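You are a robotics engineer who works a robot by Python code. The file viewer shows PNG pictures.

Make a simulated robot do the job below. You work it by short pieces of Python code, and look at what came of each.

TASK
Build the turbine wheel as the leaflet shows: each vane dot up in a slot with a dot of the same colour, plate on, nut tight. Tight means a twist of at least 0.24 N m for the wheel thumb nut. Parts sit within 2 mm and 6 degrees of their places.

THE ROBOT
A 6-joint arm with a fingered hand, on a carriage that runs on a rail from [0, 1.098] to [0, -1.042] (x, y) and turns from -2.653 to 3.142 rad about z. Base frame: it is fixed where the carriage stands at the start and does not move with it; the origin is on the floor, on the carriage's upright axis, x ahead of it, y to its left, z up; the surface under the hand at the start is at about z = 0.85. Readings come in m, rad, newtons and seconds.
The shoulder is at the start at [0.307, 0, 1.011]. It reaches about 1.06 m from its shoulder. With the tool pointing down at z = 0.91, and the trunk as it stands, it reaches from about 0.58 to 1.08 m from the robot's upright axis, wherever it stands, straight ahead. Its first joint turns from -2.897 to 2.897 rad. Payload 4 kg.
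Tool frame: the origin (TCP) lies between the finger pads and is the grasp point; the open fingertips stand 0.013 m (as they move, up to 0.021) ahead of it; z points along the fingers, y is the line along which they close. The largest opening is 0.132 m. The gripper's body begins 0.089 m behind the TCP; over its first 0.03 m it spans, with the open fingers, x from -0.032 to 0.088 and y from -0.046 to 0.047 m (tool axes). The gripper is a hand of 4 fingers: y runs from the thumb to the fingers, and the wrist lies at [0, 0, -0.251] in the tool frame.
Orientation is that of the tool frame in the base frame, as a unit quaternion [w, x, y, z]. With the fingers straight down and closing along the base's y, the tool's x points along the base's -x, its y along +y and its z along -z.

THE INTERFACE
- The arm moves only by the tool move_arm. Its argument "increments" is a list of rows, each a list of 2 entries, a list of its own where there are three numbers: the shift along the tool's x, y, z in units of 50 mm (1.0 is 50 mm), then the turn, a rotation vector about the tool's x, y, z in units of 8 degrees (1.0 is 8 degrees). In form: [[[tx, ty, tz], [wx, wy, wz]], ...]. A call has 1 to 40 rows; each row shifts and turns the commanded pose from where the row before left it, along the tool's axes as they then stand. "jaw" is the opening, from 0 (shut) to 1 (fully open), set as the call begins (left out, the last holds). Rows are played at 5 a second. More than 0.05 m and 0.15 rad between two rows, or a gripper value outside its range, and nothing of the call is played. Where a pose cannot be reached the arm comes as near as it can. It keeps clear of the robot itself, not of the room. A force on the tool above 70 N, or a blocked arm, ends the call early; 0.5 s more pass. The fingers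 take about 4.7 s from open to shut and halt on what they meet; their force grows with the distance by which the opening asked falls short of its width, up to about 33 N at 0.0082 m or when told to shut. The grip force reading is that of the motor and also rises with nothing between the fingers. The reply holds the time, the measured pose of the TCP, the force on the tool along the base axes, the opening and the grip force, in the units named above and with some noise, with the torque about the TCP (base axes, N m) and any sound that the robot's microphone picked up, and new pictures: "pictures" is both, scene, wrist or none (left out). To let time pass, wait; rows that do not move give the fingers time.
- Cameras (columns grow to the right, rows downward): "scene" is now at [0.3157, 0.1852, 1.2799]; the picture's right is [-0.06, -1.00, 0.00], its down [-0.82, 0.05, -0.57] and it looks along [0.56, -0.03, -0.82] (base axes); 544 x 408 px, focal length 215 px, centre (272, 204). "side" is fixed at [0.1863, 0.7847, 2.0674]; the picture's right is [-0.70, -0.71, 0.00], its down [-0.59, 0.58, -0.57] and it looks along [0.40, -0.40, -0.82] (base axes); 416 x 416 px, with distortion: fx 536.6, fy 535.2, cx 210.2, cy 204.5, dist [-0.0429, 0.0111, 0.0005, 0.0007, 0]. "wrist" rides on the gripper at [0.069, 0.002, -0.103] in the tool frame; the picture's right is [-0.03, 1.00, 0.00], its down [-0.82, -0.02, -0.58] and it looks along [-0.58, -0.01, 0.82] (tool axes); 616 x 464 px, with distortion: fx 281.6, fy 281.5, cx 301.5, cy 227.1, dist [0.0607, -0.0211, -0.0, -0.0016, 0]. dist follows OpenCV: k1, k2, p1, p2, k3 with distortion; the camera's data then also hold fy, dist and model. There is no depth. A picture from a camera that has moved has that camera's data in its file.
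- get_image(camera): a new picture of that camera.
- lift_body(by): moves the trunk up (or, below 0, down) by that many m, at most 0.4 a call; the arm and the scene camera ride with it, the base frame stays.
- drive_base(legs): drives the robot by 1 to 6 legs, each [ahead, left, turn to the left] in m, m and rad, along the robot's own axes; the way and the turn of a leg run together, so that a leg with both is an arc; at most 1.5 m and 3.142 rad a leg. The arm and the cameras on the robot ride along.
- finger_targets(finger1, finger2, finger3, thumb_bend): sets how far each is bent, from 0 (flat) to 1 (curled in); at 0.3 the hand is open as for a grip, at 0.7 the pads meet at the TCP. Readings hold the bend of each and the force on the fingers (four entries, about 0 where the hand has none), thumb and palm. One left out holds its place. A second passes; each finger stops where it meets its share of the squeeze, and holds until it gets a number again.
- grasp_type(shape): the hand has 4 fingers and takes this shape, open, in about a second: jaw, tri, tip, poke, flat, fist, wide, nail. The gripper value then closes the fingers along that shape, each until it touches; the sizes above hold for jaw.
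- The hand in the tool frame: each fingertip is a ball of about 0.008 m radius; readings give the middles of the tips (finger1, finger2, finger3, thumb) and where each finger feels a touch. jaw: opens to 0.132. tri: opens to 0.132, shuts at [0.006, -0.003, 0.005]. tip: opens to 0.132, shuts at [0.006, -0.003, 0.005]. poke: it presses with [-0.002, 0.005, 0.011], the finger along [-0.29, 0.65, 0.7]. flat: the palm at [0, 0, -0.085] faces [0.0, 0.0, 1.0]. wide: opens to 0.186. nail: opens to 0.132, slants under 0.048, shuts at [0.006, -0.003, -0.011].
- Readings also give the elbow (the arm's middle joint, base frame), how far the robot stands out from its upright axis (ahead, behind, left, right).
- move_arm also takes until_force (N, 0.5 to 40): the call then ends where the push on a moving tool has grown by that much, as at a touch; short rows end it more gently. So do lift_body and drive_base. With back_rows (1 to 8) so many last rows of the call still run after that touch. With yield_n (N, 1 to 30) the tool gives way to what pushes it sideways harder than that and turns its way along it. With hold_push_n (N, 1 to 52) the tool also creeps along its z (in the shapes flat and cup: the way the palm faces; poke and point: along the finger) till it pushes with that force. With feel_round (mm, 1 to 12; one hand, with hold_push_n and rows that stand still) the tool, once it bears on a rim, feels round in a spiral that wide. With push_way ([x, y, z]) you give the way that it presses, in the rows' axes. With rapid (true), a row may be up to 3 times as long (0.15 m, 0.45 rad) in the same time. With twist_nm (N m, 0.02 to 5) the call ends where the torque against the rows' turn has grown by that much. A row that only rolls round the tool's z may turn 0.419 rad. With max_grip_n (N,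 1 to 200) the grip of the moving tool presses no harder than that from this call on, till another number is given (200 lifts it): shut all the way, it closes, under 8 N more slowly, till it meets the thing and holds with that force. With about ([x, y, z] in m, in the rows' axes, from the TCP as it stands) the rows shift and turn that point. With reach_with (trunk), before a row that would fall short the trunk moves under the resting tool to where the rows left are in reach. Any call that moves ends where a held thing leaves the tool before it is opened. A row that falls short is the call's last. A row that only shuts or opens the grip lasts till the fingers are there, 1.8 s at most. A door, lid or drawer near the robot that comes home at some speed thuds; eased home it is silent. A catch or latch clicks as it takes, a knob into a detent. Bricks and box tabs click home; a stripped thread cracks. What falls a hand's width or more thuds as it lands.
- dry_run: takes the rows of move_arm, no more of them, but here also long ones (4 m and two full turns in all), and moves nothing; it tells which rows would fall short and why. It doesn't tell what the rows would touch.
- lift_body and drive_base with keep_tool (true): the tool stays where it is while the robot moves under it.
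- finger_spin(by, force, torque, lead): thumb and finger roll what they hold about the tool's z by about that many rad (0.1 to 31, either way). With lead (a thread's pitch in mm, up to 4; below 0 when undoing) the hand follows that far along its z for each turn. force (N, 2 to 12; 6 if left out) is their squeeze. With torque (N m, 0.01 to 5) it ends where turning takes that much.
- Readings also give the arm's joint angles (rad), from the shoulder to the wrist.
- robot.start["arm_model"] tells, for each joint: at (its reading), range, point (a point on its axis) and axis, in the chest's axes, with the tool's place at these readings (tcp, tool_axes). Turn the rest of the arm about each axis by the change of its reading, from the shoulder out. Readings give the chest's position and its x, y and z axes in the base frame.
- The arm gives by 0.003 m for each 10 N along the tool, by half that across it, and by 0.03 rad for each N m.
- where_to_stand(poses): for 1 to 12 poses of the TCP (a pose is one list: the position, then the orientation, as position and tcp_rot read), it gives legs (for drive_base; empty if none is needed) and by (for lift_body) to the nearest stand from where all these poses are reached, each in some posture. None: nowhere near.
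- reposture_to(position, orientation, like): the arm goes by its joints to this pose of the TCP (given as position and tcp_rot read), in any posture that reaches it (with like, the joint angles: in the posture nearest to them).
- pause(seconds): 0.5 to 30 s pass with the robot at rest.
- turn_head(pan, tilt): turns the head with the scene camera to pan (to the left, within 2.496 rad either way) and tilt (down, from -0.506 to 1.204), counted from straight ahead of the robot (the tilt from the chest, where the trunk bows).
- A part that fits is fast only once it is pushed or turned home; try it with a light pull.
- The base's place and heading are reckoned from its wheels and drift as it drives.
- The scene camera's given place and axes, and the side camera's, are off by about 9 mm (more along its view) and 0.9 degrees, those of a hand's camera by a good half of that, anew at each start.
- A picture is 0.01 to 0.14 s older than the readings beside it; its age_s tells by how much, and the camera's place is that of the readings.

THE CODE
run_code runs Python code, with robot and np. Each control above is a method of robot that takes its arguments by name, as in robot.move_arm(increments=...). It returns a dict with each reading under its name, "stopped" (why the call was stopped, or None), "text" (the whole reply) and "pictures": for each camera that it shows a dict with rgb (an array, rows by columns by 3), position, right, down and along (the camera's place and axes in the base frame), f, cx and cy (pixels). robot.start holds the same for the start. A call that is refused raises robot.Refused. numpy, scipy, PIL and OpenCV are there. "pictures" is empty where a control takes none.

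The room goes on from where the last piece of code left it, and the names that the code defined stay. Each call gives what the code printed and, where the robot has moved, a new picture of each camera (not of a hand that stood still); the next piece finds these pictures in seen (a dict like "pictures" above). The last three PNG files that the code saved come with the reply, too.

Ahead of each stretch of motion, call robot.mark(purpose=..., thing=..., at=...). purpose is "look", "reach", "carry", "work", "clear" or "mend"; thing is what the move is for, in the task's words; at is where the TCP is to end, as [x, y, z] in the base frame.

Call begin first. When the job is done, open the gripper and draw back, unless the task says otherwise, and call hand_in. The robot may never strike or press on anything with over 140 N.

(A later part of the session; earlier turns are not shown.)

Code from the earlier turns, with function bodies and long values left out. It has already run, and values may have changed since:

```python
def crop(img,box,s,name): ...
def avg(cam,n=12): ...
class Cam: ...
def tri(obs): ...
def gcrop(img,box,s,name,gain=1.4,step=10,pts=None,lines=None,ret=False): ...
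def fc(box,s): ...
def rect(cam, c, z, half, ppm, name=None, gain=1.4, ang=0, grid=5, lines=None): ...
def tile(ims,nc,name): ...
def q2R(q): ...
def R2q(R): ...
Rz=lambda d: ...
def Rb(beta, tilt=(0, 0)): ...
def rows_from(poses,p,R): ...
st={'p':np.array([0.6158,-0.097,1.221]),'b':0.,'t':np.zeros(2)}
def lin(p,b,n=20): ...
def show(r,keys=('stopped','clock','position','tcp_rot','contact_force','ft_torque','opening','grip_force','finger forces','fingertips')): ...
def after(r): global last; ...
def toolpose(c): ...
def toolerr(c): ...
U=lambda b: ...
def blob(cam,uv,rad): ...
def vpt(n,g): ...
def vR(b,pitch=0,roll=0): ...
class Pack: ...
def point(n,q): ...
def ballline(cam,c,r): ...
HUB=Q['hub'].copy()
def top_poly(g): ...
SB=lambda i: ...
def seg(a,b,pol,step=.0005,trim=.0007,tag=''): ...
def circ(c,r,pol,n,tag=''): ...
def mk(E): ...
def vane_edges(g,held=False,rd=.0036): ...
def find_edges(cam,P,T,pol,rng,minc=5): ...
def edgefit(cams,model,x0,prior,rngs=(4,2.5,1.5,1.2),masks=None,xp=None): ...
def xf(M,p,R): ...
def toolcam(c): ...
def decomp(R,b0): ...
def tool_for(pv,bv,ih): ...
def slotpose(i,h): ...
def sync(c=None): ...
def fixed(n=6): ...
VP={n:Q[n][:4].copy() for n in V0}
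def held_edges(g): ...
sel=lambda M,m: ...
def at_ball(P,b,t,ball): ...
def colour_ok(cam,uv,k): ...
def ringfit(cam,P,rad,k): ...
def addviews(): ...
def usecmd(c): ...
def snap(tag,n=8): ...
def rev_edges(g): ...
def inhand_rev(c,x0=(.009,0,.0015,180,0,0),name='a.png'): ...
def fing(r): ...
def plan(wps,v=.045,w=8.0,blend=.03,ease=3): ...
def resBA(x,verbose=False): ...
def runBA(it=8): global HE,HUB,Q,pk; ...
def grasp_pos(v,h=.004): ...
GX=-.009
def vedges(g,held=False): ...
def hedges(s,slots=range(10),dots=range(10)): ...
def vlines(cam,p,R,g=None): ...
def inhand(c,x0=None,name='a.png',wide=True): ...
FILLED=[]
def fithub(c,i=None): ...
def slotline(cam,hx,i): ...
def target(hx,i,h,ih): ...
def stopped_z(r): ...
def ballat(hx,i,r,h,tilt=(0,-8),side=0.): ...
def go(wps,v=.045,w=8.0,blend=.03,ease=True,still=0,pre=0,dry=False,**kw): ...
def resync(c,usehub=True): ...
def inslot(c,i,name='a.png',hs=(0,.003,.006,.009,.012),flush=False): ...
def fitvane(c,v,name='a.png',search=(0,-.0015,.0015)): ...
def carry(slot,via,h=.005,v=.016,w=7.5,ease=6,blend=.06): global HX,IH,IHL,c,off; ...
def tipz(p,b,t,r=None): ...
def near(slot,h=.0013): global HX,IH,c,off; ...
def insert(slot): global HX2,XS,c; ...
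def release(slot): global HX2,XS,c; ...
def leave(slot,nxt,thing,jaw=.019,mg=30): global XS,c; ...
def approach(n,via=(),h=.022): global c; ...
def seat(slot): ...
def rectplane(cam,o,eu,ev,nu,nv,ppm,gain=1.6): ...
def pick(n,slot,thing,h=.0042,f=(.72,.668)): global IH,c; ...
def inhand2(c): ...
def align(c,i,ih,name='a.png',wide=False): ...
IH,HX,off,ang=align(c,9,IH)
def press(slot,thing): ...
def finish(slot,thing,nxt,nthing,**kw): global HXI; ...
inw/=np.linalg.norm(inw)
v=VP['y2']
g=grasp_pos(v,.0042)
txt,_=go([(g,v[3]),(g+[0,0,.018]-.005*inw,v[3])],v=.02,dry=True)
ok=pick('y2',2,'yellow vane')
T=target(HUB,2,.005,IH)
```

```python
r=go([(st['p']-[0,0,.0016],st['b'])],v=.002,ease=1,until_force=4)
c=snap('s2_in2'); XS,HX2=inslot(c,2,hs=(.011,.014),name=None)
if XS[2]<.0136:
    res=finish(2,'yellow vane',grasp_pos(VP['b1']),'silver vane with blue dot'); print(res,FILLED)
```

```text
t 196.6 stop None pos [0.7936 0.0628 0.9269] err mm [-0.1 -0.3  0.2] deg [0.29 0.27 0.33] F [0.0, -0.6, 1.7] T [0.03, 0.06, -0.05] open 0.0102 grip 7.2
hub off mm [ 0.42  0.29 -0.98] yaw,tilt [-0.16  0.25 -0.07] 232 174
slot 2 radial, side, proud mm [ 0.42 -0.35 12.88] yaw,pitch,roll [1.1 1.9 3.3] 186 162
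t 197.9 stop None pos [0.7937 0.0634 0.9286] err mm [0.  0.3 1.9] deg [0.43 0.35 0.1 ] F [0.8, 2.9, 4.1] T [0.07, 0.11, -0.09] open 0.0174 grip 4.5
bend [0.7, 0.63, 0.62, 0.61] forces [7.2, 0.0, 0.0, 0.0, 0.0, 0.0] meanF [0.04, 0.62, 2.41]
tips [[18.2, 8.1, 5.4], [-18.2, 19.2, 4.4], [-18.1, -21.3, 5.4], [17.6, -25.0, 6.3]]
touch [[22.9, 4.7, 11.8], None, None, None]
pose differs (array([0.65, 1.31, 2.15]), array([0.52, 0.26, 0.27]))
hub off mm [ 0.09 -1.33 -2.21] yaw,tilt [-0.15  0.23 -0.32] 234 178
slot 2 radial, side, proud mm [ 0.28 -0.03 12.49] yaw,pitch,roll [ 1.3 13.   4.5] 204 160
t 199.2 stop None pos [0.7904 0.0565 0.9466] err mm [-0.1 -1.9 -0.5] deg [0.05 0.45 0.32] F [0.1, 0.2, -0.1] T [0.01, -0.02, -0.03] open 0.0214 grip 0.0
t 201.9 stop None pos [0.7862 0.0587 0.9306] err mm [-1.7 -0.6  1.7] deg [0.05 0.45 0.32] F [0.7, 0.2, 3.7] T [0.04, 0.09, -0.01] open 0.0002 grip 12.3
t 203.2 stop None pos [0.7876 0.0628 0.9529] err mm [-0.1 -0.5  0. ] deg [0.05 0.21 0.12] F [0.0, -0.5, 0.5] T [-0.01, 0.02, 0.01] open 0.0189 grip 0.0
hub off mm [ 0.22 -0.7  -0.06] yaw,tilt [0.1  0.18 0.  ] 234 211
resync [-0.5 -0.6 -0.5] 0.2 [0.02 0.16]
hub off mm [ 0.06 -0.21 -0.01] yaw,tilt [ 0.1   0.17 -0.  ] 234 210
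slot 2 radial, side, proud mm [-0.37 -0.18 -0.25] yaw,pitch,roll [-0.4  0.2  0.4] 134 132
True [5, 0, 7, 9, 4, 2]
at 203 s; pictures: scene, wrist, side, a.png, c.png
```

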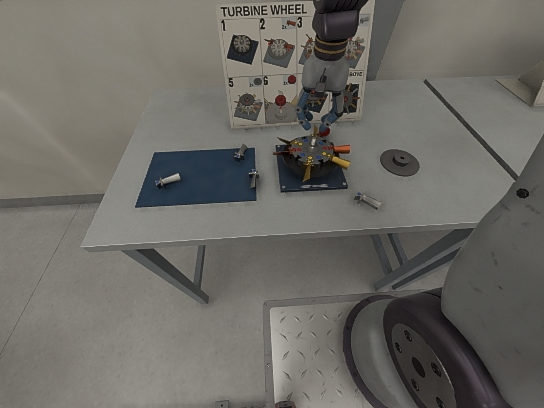

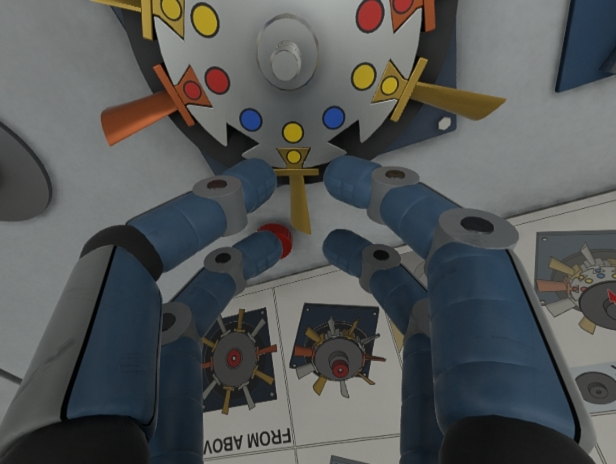

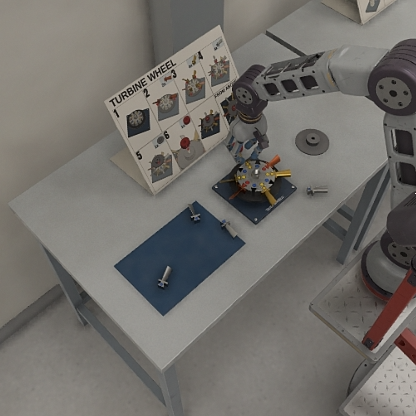

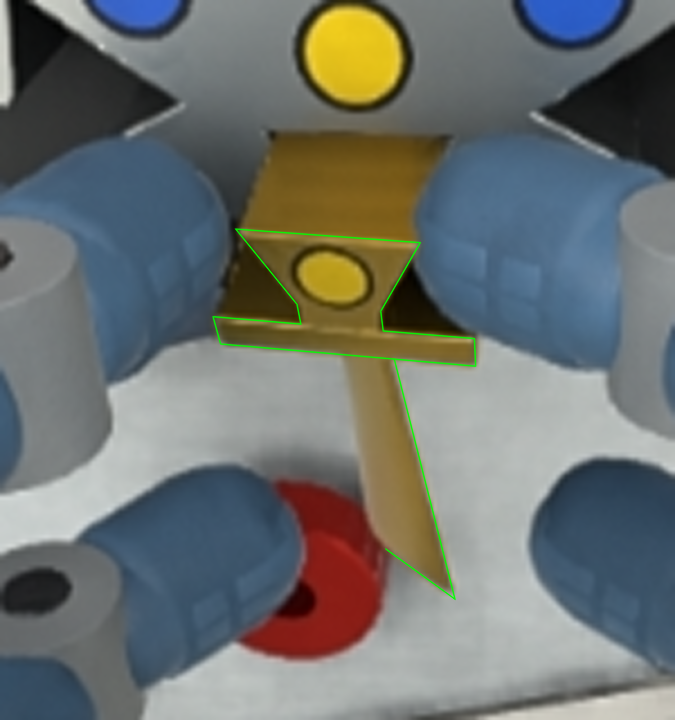

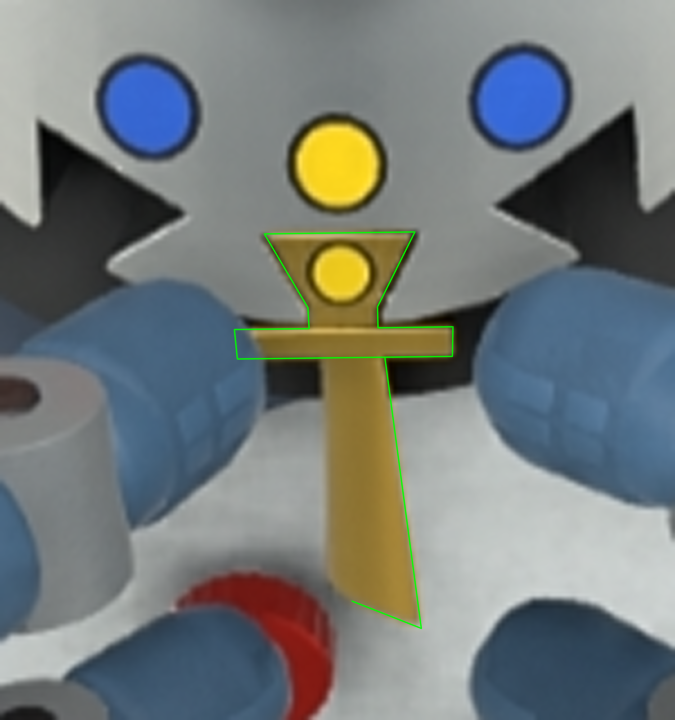

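```python
approach('b1',[[0.785,0.15,0.957]]); print(c.q)
```

```text
every row is in reach 8
t 205.4 stop None pos [0.7809 0.2598 0.8974] err mm [ 0.4 -1.2  1.2] deg [-0.14 -0.09 -0.03] F [0.3, 0.1, -0.2] T [-0.02, -0.01, -0.01] open 0.0186 grip 0.1
vane [  0.7717   0.2656   0.8715 -24.8039] change [-0.7  0.7 -1.2] 0.1 210 207 0.09
207
at 205 s; pictures: scene, wrist, side, a.png
```

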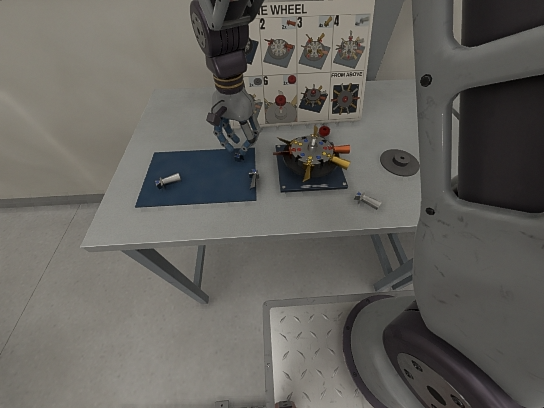

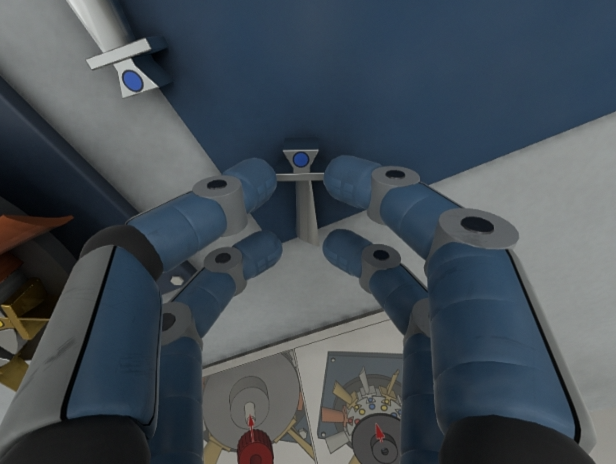

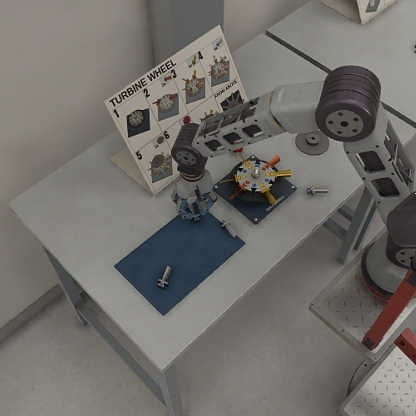

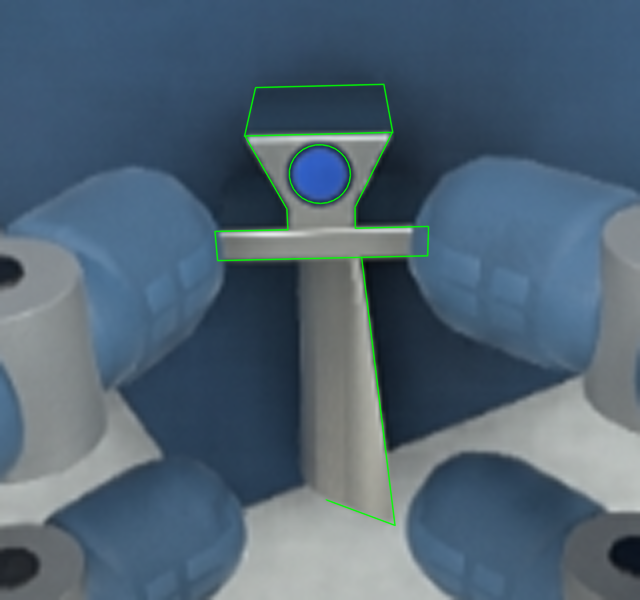

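```python
SV='silver vane with blue dot'
ok=pick('b1',3,SV,h=.004); print(ok,IH)
if ok:
    T=target(HUB,3,.005,IH); print(T)
    carry(3,[[st['p'][0]+.002,st['p'][1]-.012,0.95],[T[0][0],T[0][1]+.006,0.962]],blend=.045,v=.014,ease=5)
```

```text
t 206.3 stop None pos [0.7785 0.2606 0.8738] err mm [-1.4 -1.2  0.8] deg [-0.25 -0.06 -0.15] F [-0.4, -0.2, -0.3] T [0.02, 0.03, 0.01] open 0.0186 grip 0.0
vane [  0.7717   0.2657   0.8718 -24.7285] change [-0.   0.2  0.4] 0.1 219 214 0.1
t 207.4 stop None pos [0.78   0.2616 0.8734] err mm [ 0.1 -0.2  0.4] deg [-0.14 -0.09 -0.15] F [1.6, -0.2, 0.9] T [0.02, -0.01, 0.01] open 0.0092 grip 11.2
bend [0.71, 0.63, 0.62, 0.66] forces [11.4, 0.1, 0.1, 0.0, 10.8, 0.0] meanF [0.4, 0.37, 0.63]
tips [[18.7, 7.0, 4.1], [-18.0, 20.7, 5.0], [-18.0, -21.1, 4.0], [17.7, -16.5, 6.2]]
touch [[19.9, 2.9, 3.8], None, None, [20.3, -12.9, 3.7]]
in hand mm [-9.75 -5.57  0.06] yaw,pitch,roll [ 0.95 -1.24  7.03] n 151 147 0.1
t 208.7 stop None pos [0.7789 0.2621 0.8922] err mm [-1.   0.3  1.2] deg [-0.14 -0.09 -0.15] F [-0.2, 0.5, -0.2] T [-0.02, -0.01, 0.0] open 0.0092 grip 11.7
bend [0.71, 0.63, 0.62, 0.66] forces [11.8, 0.0, 0.1, 0.0, 11.7, 0.0] meanF None
tips [[18.7, 7.0, 4.1], [-18.0, 20.7, 5.0], [-18.0, -21.1, 4.0], [17.7, -16.5, 6.2]]
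touch [[19.2, 3.0, 4.0], None, None, [20.0, -13.6, 4.6]]
in hand mm [-9.53 -5.13 -0.69] yaw,pitch,roll [0.83 0.46 7.09] n 151 148 0.1
grip depth mm 4.5
True [-0.0095 -0.0051 -0.0007  0.8333  0.4646  7.088 ]
(array([0.79  , 0.1024, 0.936 ]), np.float64(17.2454443674921), array([ 7.0807, -0.5653]))
every row is in reach 20
t 213.0 stop None pos [0.7892 0.1023 0.9362] err mm [-0.8 -0.1  0.2] deg [ 0.13  0.14 -0.19] F [0.4, -0.9, -1.2] T [0.02, -0.03, -0.02] open 0.0092 grip 11.9
bend [0.71, 0.63, 0.62, 0.66] forces [11.9, 0.0, 0.0, 0.1, 11.8, 0.1] meanF None
tips [[18.7, 7.0, 4.1], [-18.0, 20.7, 5.0], [-18.0, -21.1, 4.0], [17.7, -16.5, 6.2]]
touch [[20.1, 3.2, 4.0], None, None, [18.9, -12.7, 5.2]]
in hand mm [-9.6  -5.13 -0.6 ] ypr [0.76 0.87 6.94] n 153 138 {'dot': 0.05, 'bot': 0.0, 'btip': 0.0, 'back': 0.29}
hub off mm [ 0.9  -0.74 -1.13] yaw,tilt [ 0.3   0.13 -0.02] 211 192
root bottom against slot: radial, side, height mm [-0.83  0.78  6.38] yaw,pitch,roll [-0.38  0.26 -0.17]
at 213 s; pictures: scene, wrist, side, b.png, a.png
```

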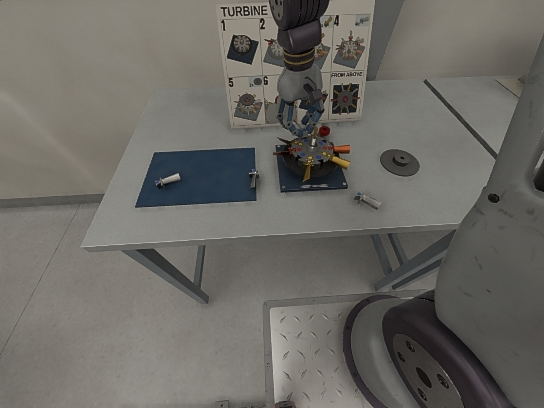

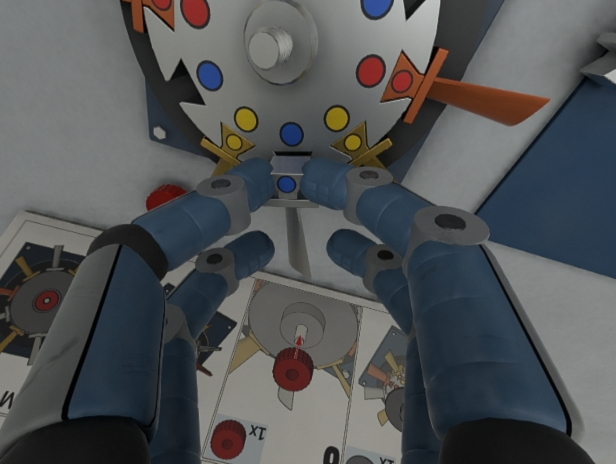

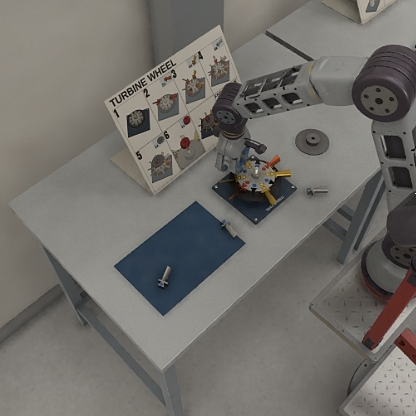

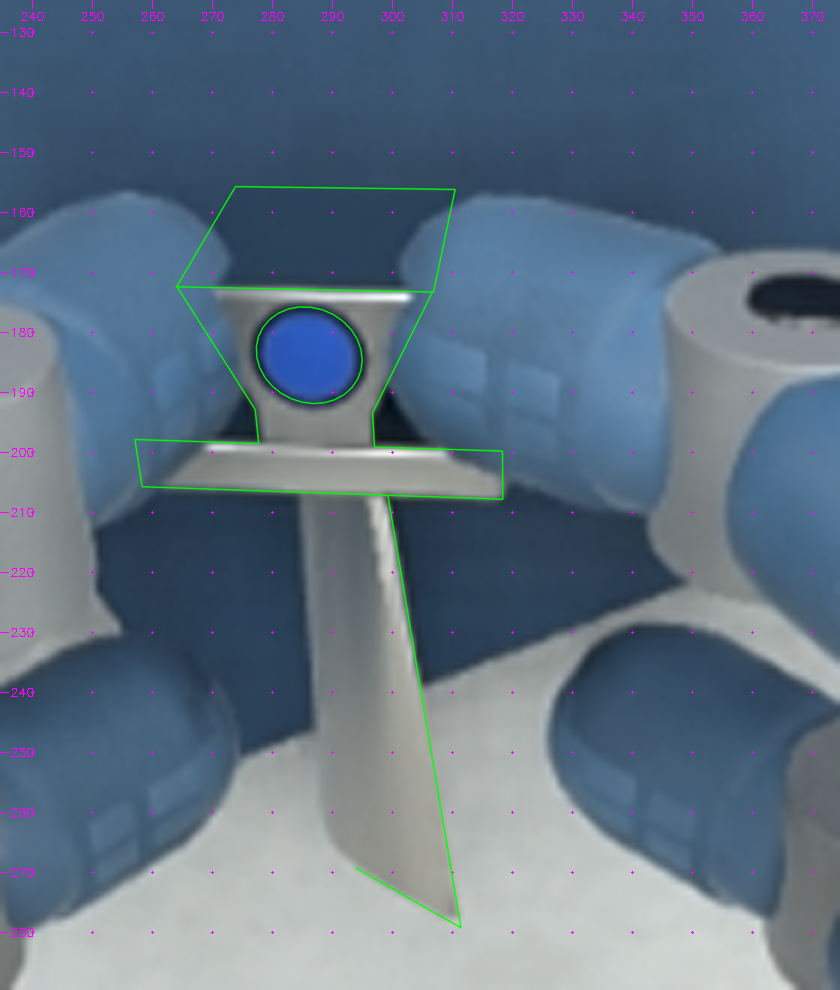

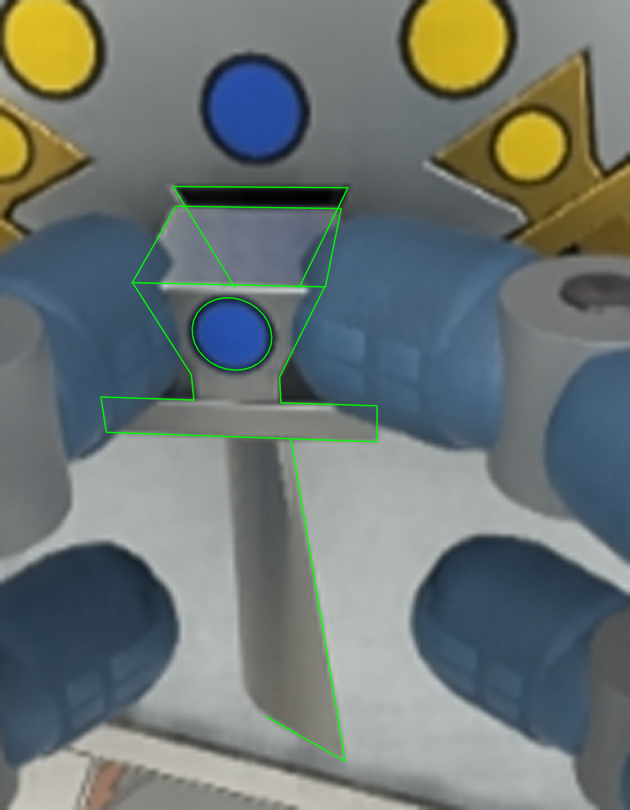

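```python
print(seat(3))
```

```text
t 213.9 stop None pos [0.7909 0.1019 0.9308] err mm [-0.1 -0.1 -0.4] deg [ 0.28 -0.    0.17] F [-1.2, 0.0, -0.5] T [-0.01, 0.0, -0.02] open 0.0092 grip 11.4
in hand mm [-9.58 -5.11 -0.61] ypr [0.76 0.91 7.12] n 155 143 {'dot': 0.0, 'bot': 0.11, 'btip': -0.04, 'back': 0.09}
hub off mm [ 0.09 -1.04  0.17] yaw,tilt [-0.1   0.19 -0.16] 203 168
root bottom against slot: radial, side, height mm [1.03 0.43 0.17] yaw,pitch,roll [ 0.4  -0.19  0.27]
t 214.4 stop None pos [0.7901 0.1017 0.9322] err mm [-0.3  0.5 -0. ] deg [ 0.36 -0.08 -0.01] F [-0.8, -0.3, -0.3] T [0.0, 0.0, 0.02] open 0.0092 grip 12.1
in hand mm [-9.61 -5.11 -0.59] ypr [0.75 0.95 7.11] n 156 142 {'dot': 0.01, 'bot': 0.09, 'btip': -0.05, 'back': 0.27}
hub off mm [-0.3  -0.44 -0.16] yaw,tilt [ 0.02  0.15 -0.21] 207 177
root bottom against slot: radial, side, height mm [ 0.29 -0.79  1.52] yaw,pitch,roll [-0.14 -0.17  0.13]
planned depth 3.4932747030558406
t 215.6 stop None pos [0.7884 0.1018 0.9276] err mm [-1.6 -0.1  0.4] deg [ 0.36 -0.08 -0.01] F [0.6, -0.5, -0.8] T [0.0, 0.0, 0.03] open 0.0092 grip 11.1
bend [0.71, 0.63, 0.62, 0.66] forces [12.0, 0.0, 0.0, 0.0, 11.8, 0.1] meanF None
tips [[18.7, 7.0, 4.1], [-18.0, 20.7, 5.0], [-18.0, -21.1, 4.0], [17.7, -16.5, 6.2]]
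touch [[20.3, 2.7, 3.6], None, None, [19.5, -12.7, 5.4]]
hub off mm [ 0.19 -0.45 -0.82] yaw,tilt [ 0.01  0.16 -0.22] 203 162
slot 3 radial, side, proud mm [ 0.22  0.15 13.42] yaw,pitch,roll [ 0.  -0.6  0.7] 167 147
True
at 216 s; pictures: scene, wrist, side, b.png, a.png
```

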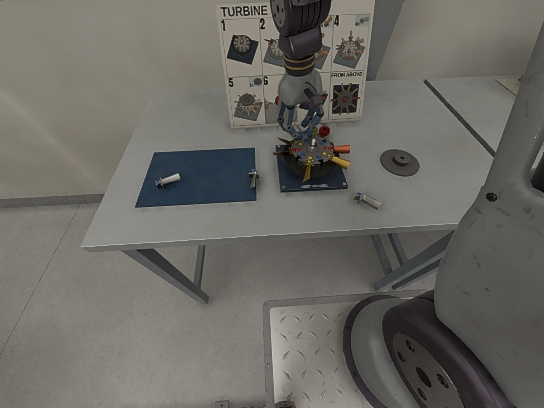

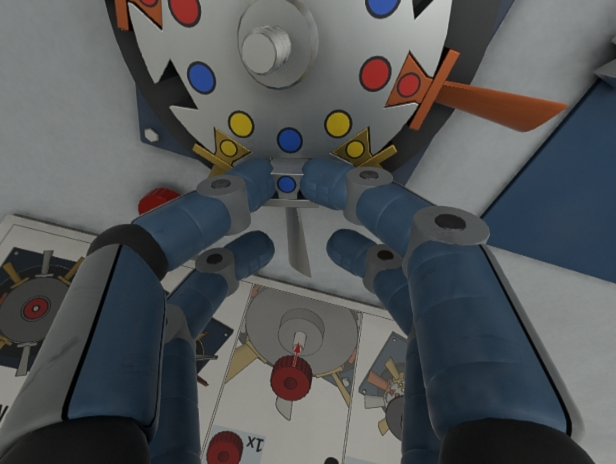

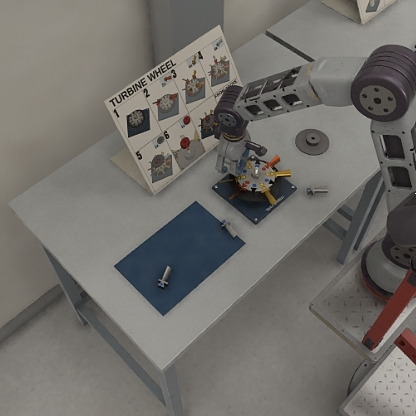

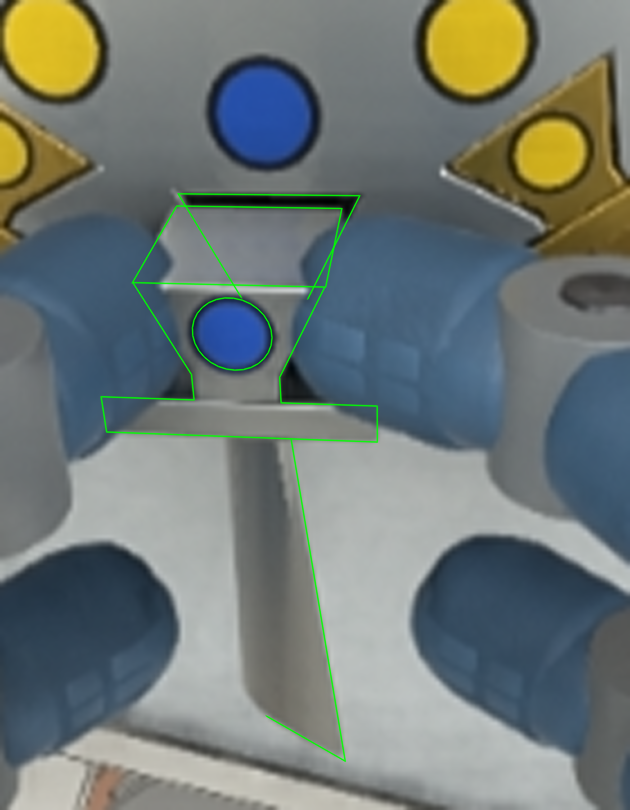

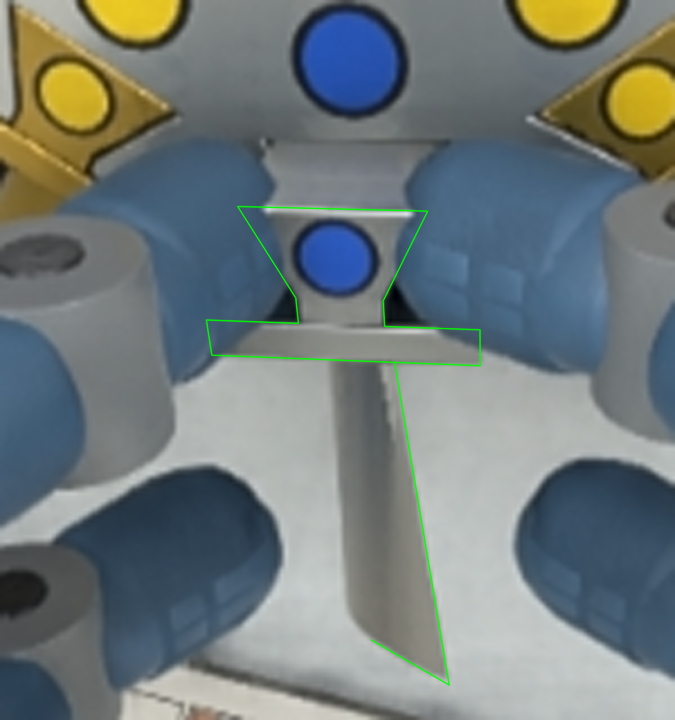

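```python
res=finish(3,SV,grasp_pos(VP['b3']),SV); print(res,FILLED)
if res:
    import shutil; shutil.copy('a.png','b.png')
    approach('b3',[[0.77,0.19,0.96]]); print(c.q)
```

```text
t 216.9 stop None pos [0.7885 0.1028 0.9306] err mm [-1.5  0.9  3.4] deg [0.08 0.24 0.08] F [-1.0, 2.1, 4.9] T [0.01, 0.12, -0.04] open 0.0185 grip 1.7
bend [0.68, 0.63, 0.62, 0.61] forces [4.1, 0.1, 0.0, 0.1, 0.0, 0.0] meanF [-0.3, 0.52, 1.32]
tips [[17.8, 12.0, 5.7], [-18.0, 20.7, 5.0], [-18.0, -21.1, 4.0], [17.5, -21.9, 5.7]]
touch [[22.0, 10.1, 14.7], None, None, None]
pose differs (array([-0.46,  1.55,  2.73]), array([0.05, 0.07, 0.04]))
hub off mm [ 0.15 -1.17 -3.08] yaw,tilt [ 0.05  0.19 -0.09] 206 161
slot 3 radial, side, proud mm [0.61 0.15 9.38] yaw,pitch,roll [ 0.6 11.1  2.3] 204 157
t 218.2 stop None pos [0.7893 0.0952 0.9436] err mm [ 0.3 -1.1 -0. ] deg [-0.02  0.22 -0.14] F [0.2, 0.6, -0.8] T [0.0, 0.0, -0.04] open 0.0218 grip 0.1
t 220.9 stop None pos [0.7872 0.0958 0.9305] err mm [-0.   0.1  1.8] deg [-0.02  0.22 -0.14] F [-1.6, 0.0, 3.7] T [-0.01, 0.04, -0.02] open 0.0 grip 12.0
t 222.2 stop None pos [0.7867 0.0995 0.9526] err mm [ 0.5 -0.1 -0.1] deg [ 0.11  0.   -0.18] F [-0.7, 0.2, -0.2] T [-0.02, -0.01, 0.02] open 0.0191 grip 0.1
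hub off mm [-0.59 -0.37 -0.58] yaw,tilt [0.07 0.01 0.03] 201 191
resync [0.5 0.4 0.7] -0.2 [-0.14 -0.07]
hub off mm [-0.18 -0.11 -0.18] yaw,tilt [0.07 0.02 0.02] 201 195
slot 3 radial, side, proud mm [-0.3  -0.13 -0.3 ] yaw,pitch,roll [0.2 0.4 0.6] 136 130
True [5, 0, 7, 9, 4, 2, 3]
every row is in reach 14
t 225.6 stop None pos [0.6887 0.4459 0.8946] err mm [-1.6 -1.2 -1.3] deg [-0.12  0.22  0.26] F [-0.8, 0.2, -0.7] T [-0.03, 0.01, 0.0] open 0.0191 grip 0.0
vane [  0.6891   0.457    0.8734 -68.1121] change [2.1 1.5 1. ] 0.4 211 209 0.1
209
at 226 s; pictures: scene, wrist, side, c.png, b.png, a.png
```

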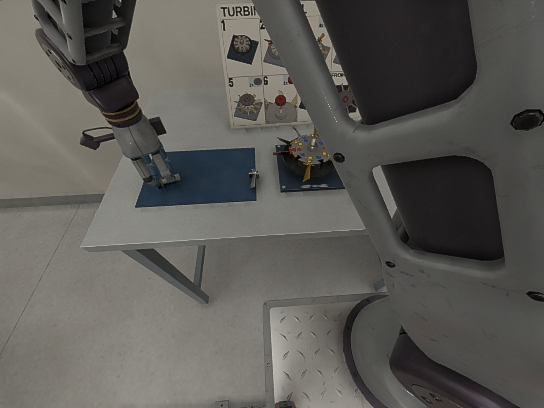

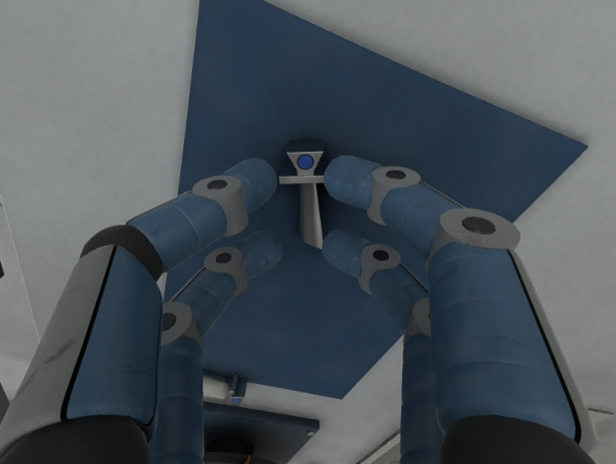

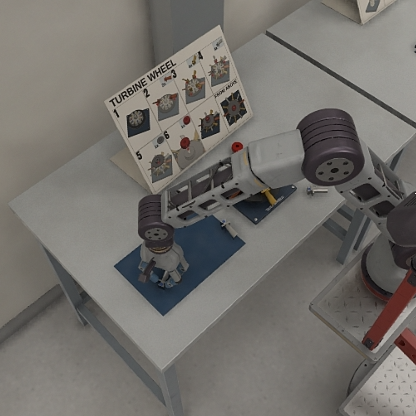

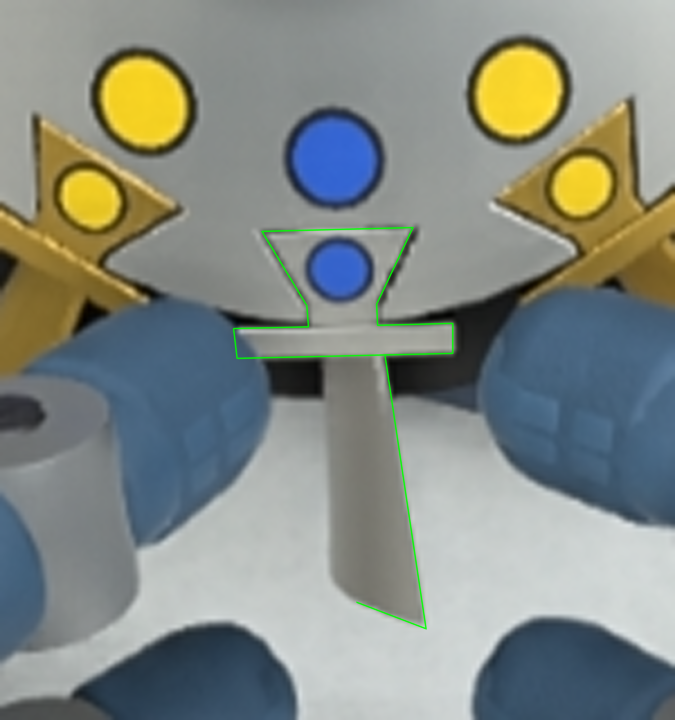

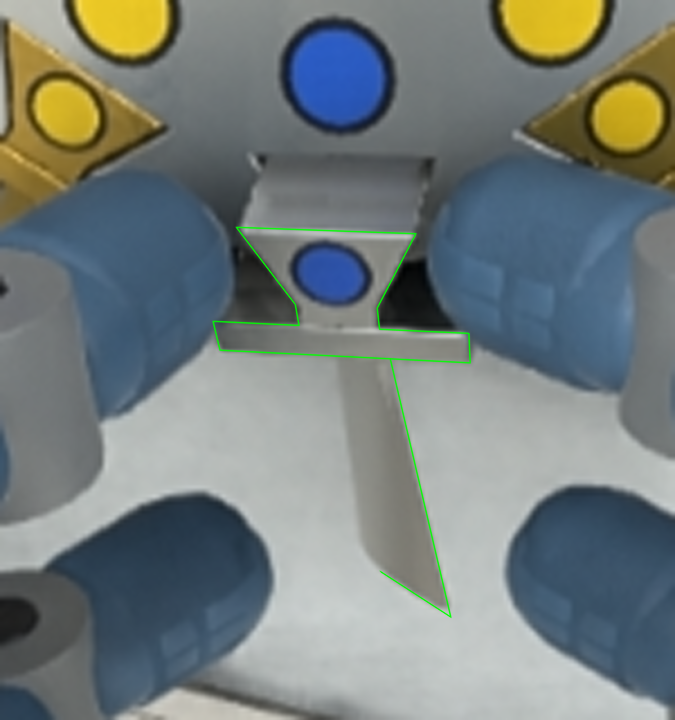

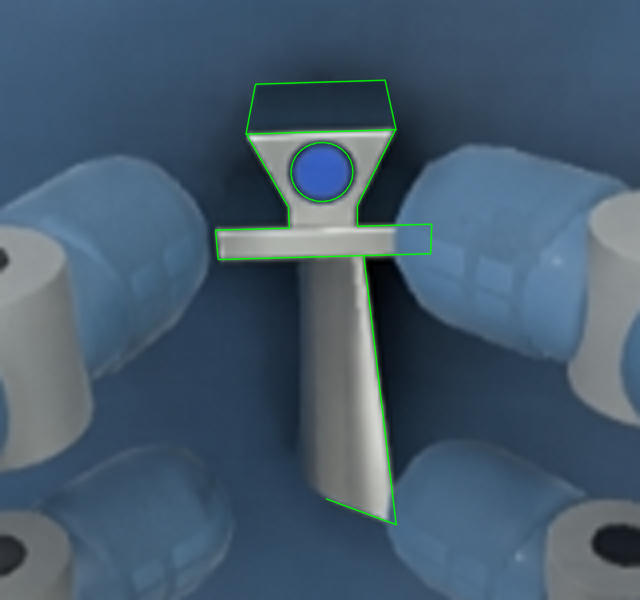

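```python
def grasp_pos(v,h=.004): return v[:3]+(.018+GX)*U(v[3])+.0018*U(v[3]+90)+[0,0,.0055-h]
ok=pick('b3',1,SV,h=.004); print(ok,IH)
if ok:
    T=target(HUB,1,.005,IH); print(T)
    carry(1,[[st['p'][0]+.006,st['p'][1]-.025,0.94],[0.779,0.13,0.978],[T[0][0]+.002,T[0][1]+.006,0.974]],blend=.05,v=.0165,ease=6)
```

```text
t 226.6 stop None pos [0.6931 0.4478 0.8734] err mm [-1.1 -1.5 -1.5] deg [-0.13  0.22 -0.13] F [0.0, -0.8, 0.0] T [-0.06, 0.0, 0.01] open 0.0193 grip 0.1
vane [  0.6883   0.4568   0.8736 -67.6266] change [-0.8 -0.2  0.3] 0.5 226 208 0.1
t 227.9 stop None pos [0.6931 0.4478 0.8733] err mm [-1.1 -1.5 -1.6] deg [-0.13  0.22 -0.13] F [-0.6, -0.8, 0.2] T [-0.02, 0.0, 0.0] open 0.0094 grip 8.3
bend [0.7, 0.63, 0.62, 0.63] forces [8.4, 0.1, 0.0, 0.0, 8.6, 0.0] meanF [-0.25, -0.21, 0.41]
tips [[18.3, 8.9, 3.2], [-17.0, 18.1, 5.4], [-17.9, -20.5, 5.1], [18.4, -16.6, 4.2]]
touch [[19.7, 3.0, 3.6], None, None, [19.4, -13.5, 4.1]]
in hand mm [-9.17 -4.26 -0.32] yaw,pitch,roll [ 0.95  1.37 -3.37] n 154 153 0.09
t 229.2 stop None pos [0.6938 0.4482 0.8904] err mm [-0.4 -1.1 -2.5] deg [-0.13  0.22 -0.13] F [-0.2, -0.7, -1.2] T [-0.02, -0.02, -0.03] open 0.0094 grip 8.4
bend [0.7, 0.63, 0.62, 0.63] forces [8.5, 0.0, 0.0, 0.0, 8.7, 0.1] meanF None
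tips [[18.3, 8.9, 3.2], [-17.0, 18.1, 5.4], [-17.9, -20.5, 5.1], [17.7, -16.9, 3.3]]
touch [[19.8, 3.3, 3.4], None, None, [18.9, -12.9, 3.7]]
pose differs (array([-2.76, -0.86, -1.51]), array([-0.04,  0.24, -0.17]))
in hand mm [-9.13 -4.26 -0.37] yaw,pitch,roll [ 1.08  2.08 -4.29] n 154 152 0.1
grip depth mm 3.2
True [-0.0091 -0.0043 -0.0004  1.0803  2.0802 -4.2881]
(array([0.7714, 0.0285, 0.9369]), np.float64(-55.108221161184524), array([-4.3274, -1.9951]))
every row is in reach 35
t 236.7 stop None pos [0.771  0.0276 0.9355] err mm [-0.4 -0.9 -1.4] deg [-0.16 -0.19  0.12] F [0.4, 0.6, -0.9] T [-0.01, -0.02, -0.05] open 0.0094 grip 8.6
bend [0.7, 0.63, 0.62, 0.63] forces [8.4, 0.0, 0.1, 0.0, 8.6, 0.1] meanF None
tips [[18.3, 8.9, 3.2], [-17.0, 18.1, 5.4], [-17.9, -20.5, 5.1], [17.7, -16.9, 3.3]]
touch [[20.3, 3.0, 3.9], None, None, [19.2, -13.7, 4.1]]
in hand mm [-9.15 -4.22 -0.37] ypr [ 1.11  2.39 -4.38] n 153 143 {'dot': 0.0, 'bot': 0.1, 'btip': -0.01, 'back': 0.1}
hub off mm [-0.15  0.25  0.79] yaw,tilt [ 0.03 -0.01  0.06] 178 157
root bottom against slot: radial, side, height mm [ 0.17 -0.    4.3 ] yaw,pitch,roll [ 0.07  0.26 -0.14]
at 237 s; pictures: scene, wrist, side, b.png, a.png
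```

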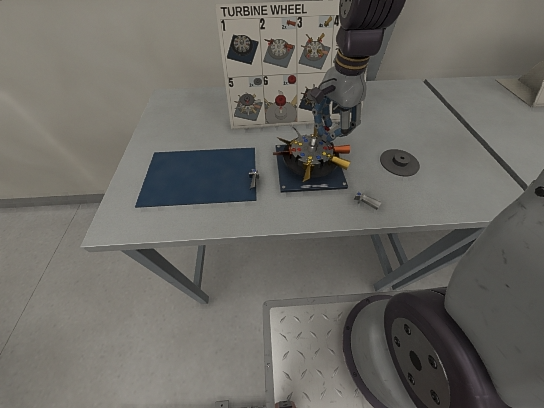

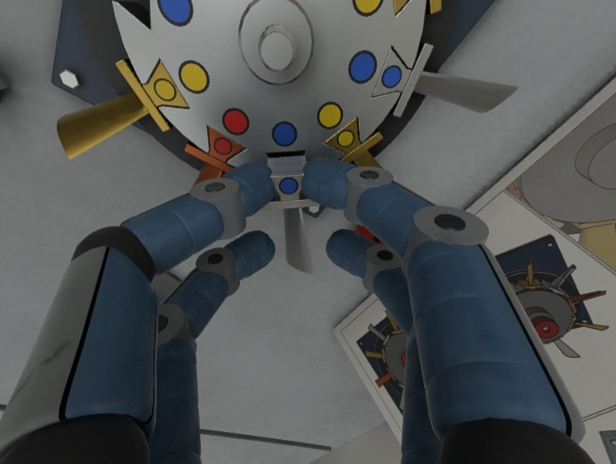

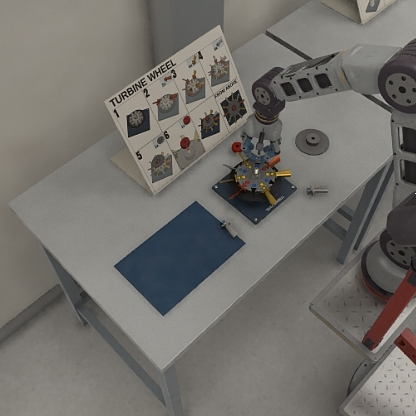

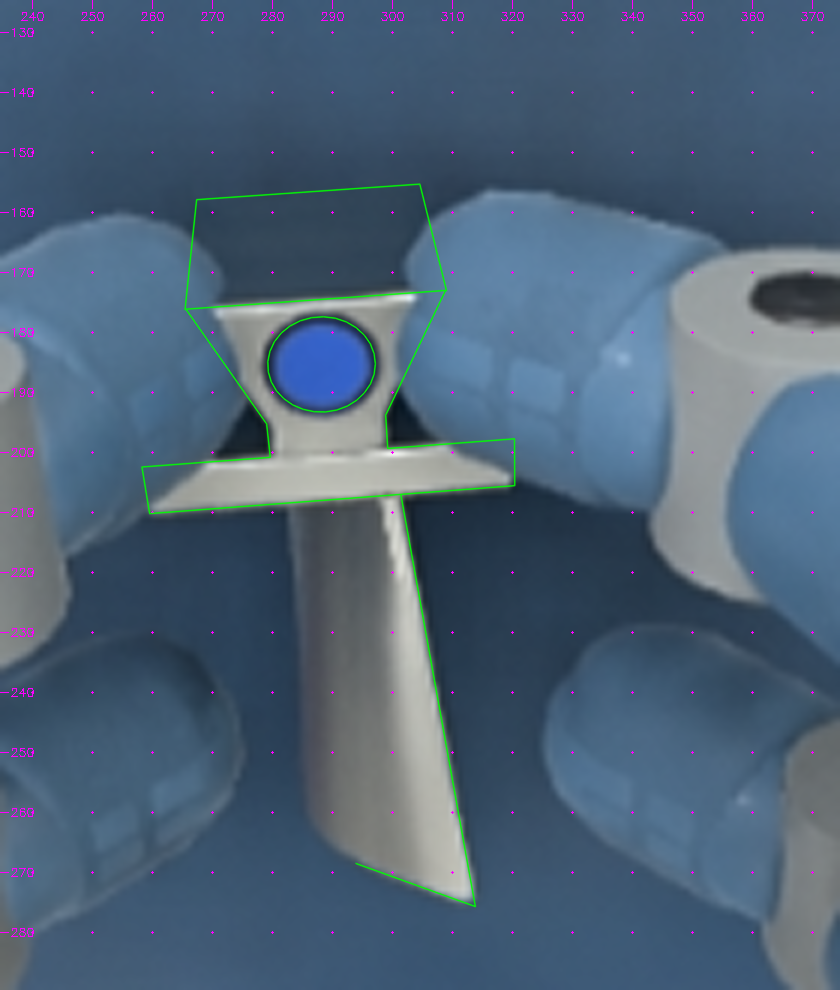

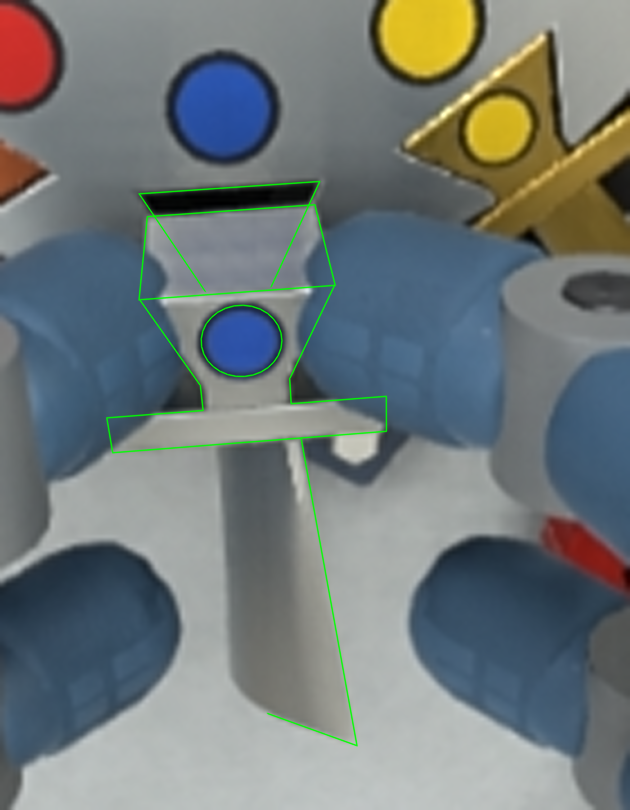

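```python
insert(1)
```

```text
planned depth 4.540565991884939
t 238.1 stop None pos [0.7718 0.0278 0.9283] err mm [ 0.5 -0.8  0.2] deg [-0.16 -0.19  0.12] F [-0.9, -0.1, 0.1] T [0.03, 0.01, -0.02] open 0.0093 grip 9.1
bend [0.7, 0.63, 0.62, 0.63] forces [8.6, 0.0, 0.0, 0.0, 8.9, 0.0] meanF None
tips [[18.3, 8.9, 3.2], [-17.0, 18.1, 5.4], [-17.9, -20.5, 5.1], [17.7, -16.9, 3.3]]
touch [[19.7, 2.7, 3.9], None, None, [19.1, -12.8, 4.7]]
hub off mm [-0.17  0.23 -0.19] yaw,tilt [-0.02  0.   -0.02] 174 128
slot 1 radial, side, proud mm [ 0.52  0.07 12.84] yaw,pitch,roll [-0.   0.3 -0.2] 155 143
at 238 s; pictures: scene, wrist, side, a.png
```

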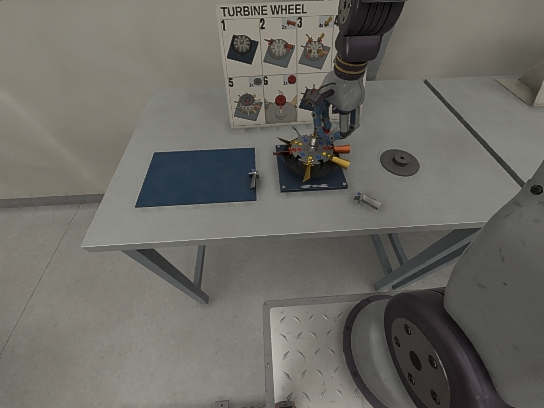

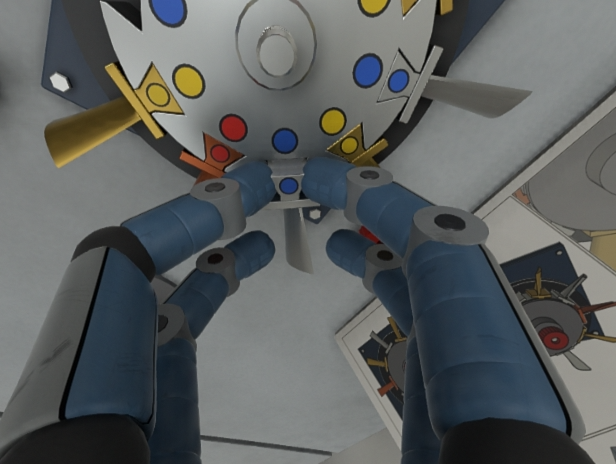

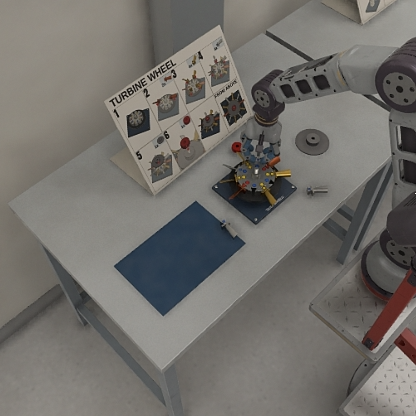

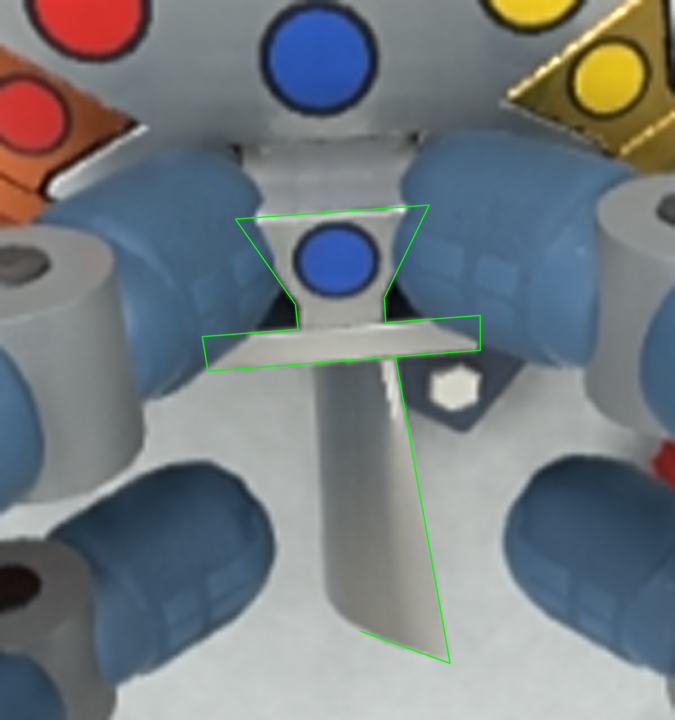

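```python
def grasp_pos(v,h=.004): return v[:3]+(.018+GX)*U(v[3])+.0008*U(v[3]+90)+[0,0,.0055-h]
res=finish(1,SV,grasp_pos(VP['b0']),SV); print(res,FILLED)
if res:
    shutil.copy('a.png','b.png')
    approach('b0',[[0.70,-0.003,0.965]]); print(c.q)
```

```text
t 239.4 stop None pos [0.7709 0.0269 0.9269] err mm [-0.4 -1.7 -1.2] deg [-0.04  0.27  0.03] F [-2.1, -0.9, -0.7] T [0.0, -0.03, 0.05] open 0.0166 grip 1.2
bend [0.66, 0.63, 0.62, 0.62] forces [0.1, 0.1, 0.0, 0.0, 2.9, 0.1] meanF [0.05, 0.49, 4.55]
tips [[18.2, 15.5, 3.4], [-17.0, 18.1, 5.4], [-17.9, -20.5, 5.1], [16.2, -16.6, 3.2]]
touch [None, None, None, [16.8, -12.4, 3.3]]
hub off mm [0.36 0.15 0.07] yaw,tilt [-0.03 -0.05 -0.  ] 176 132
slot 1 radial, side, proud mm [ 0.87  0.25 10.18] yaw,pitch,roll [-0.5 11.  -2.3] 180 145
t 240.6 stop None pos [0.7667 0.0286 0.9445] err mm [ 0.   0.5 -0.7] deg [-0.09 -0.05  0.23] F [0.8, -0.2, -0.2] T [-0.01, 0.01, 0.01] open 0.0211 grip 0.0
t 243.5 stop None pos [0.7648 0.0302 0.9293] err mm [-0.7  0.5 -0.2] deg [-0.03  0.05  0.22] F [-0.3, 0.7, 5.3] T [0.06, 0.0, -0.01] open 0.0 grip 12.0
t 245.0 stop None pos [0.7606 0.0268 0.9522] err mm [-1.2 -1.4 -1.3] deg [-0.21 -0.11  0.17] F [-1.4, 0.3, 0.1] T [-0.01, 0.02, -0.01] open 0.0188 grip 0.1
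hub off mm [-0.78 -1.12 -0.47] yaw,tilt [ 0.1  -0.03 -0.04] 178 165
resync [-0.7 -0.5 -1. ] 0.11 [ 0.05 -0.32]
hub off mm [-0.23 -0.33 -0.14] yaw,tilt [ 0.1  -0.02 -0.03] 178 165
slot 1 radial, side, proud mm [-0.12 -0.2  -0.87] yaw,pitch,roll [-0.1  0.  -0. ] 127 127
True [5, 0, 7, 9, 4, 2, 3, 1]
every row is in reach 13
t 248.1 stop None pos [ 0.6045 -0.0342  0.8931] err mm [0.9 0.5 0.9] deg [0.16 0.55 0.07] F [0.7, 0.8, 0.2] T [0.03, -0.04, 0.01] open 0.0188 grip 0.0
vane [   0.6099   -0.0297    0.8666 -129.4776] change [ 0.1 -1.5 -2.1] 9.0 208 179 0.18
179
at 248 s; pictures: scene, wrist, side, c.png, b.png, a.png
```

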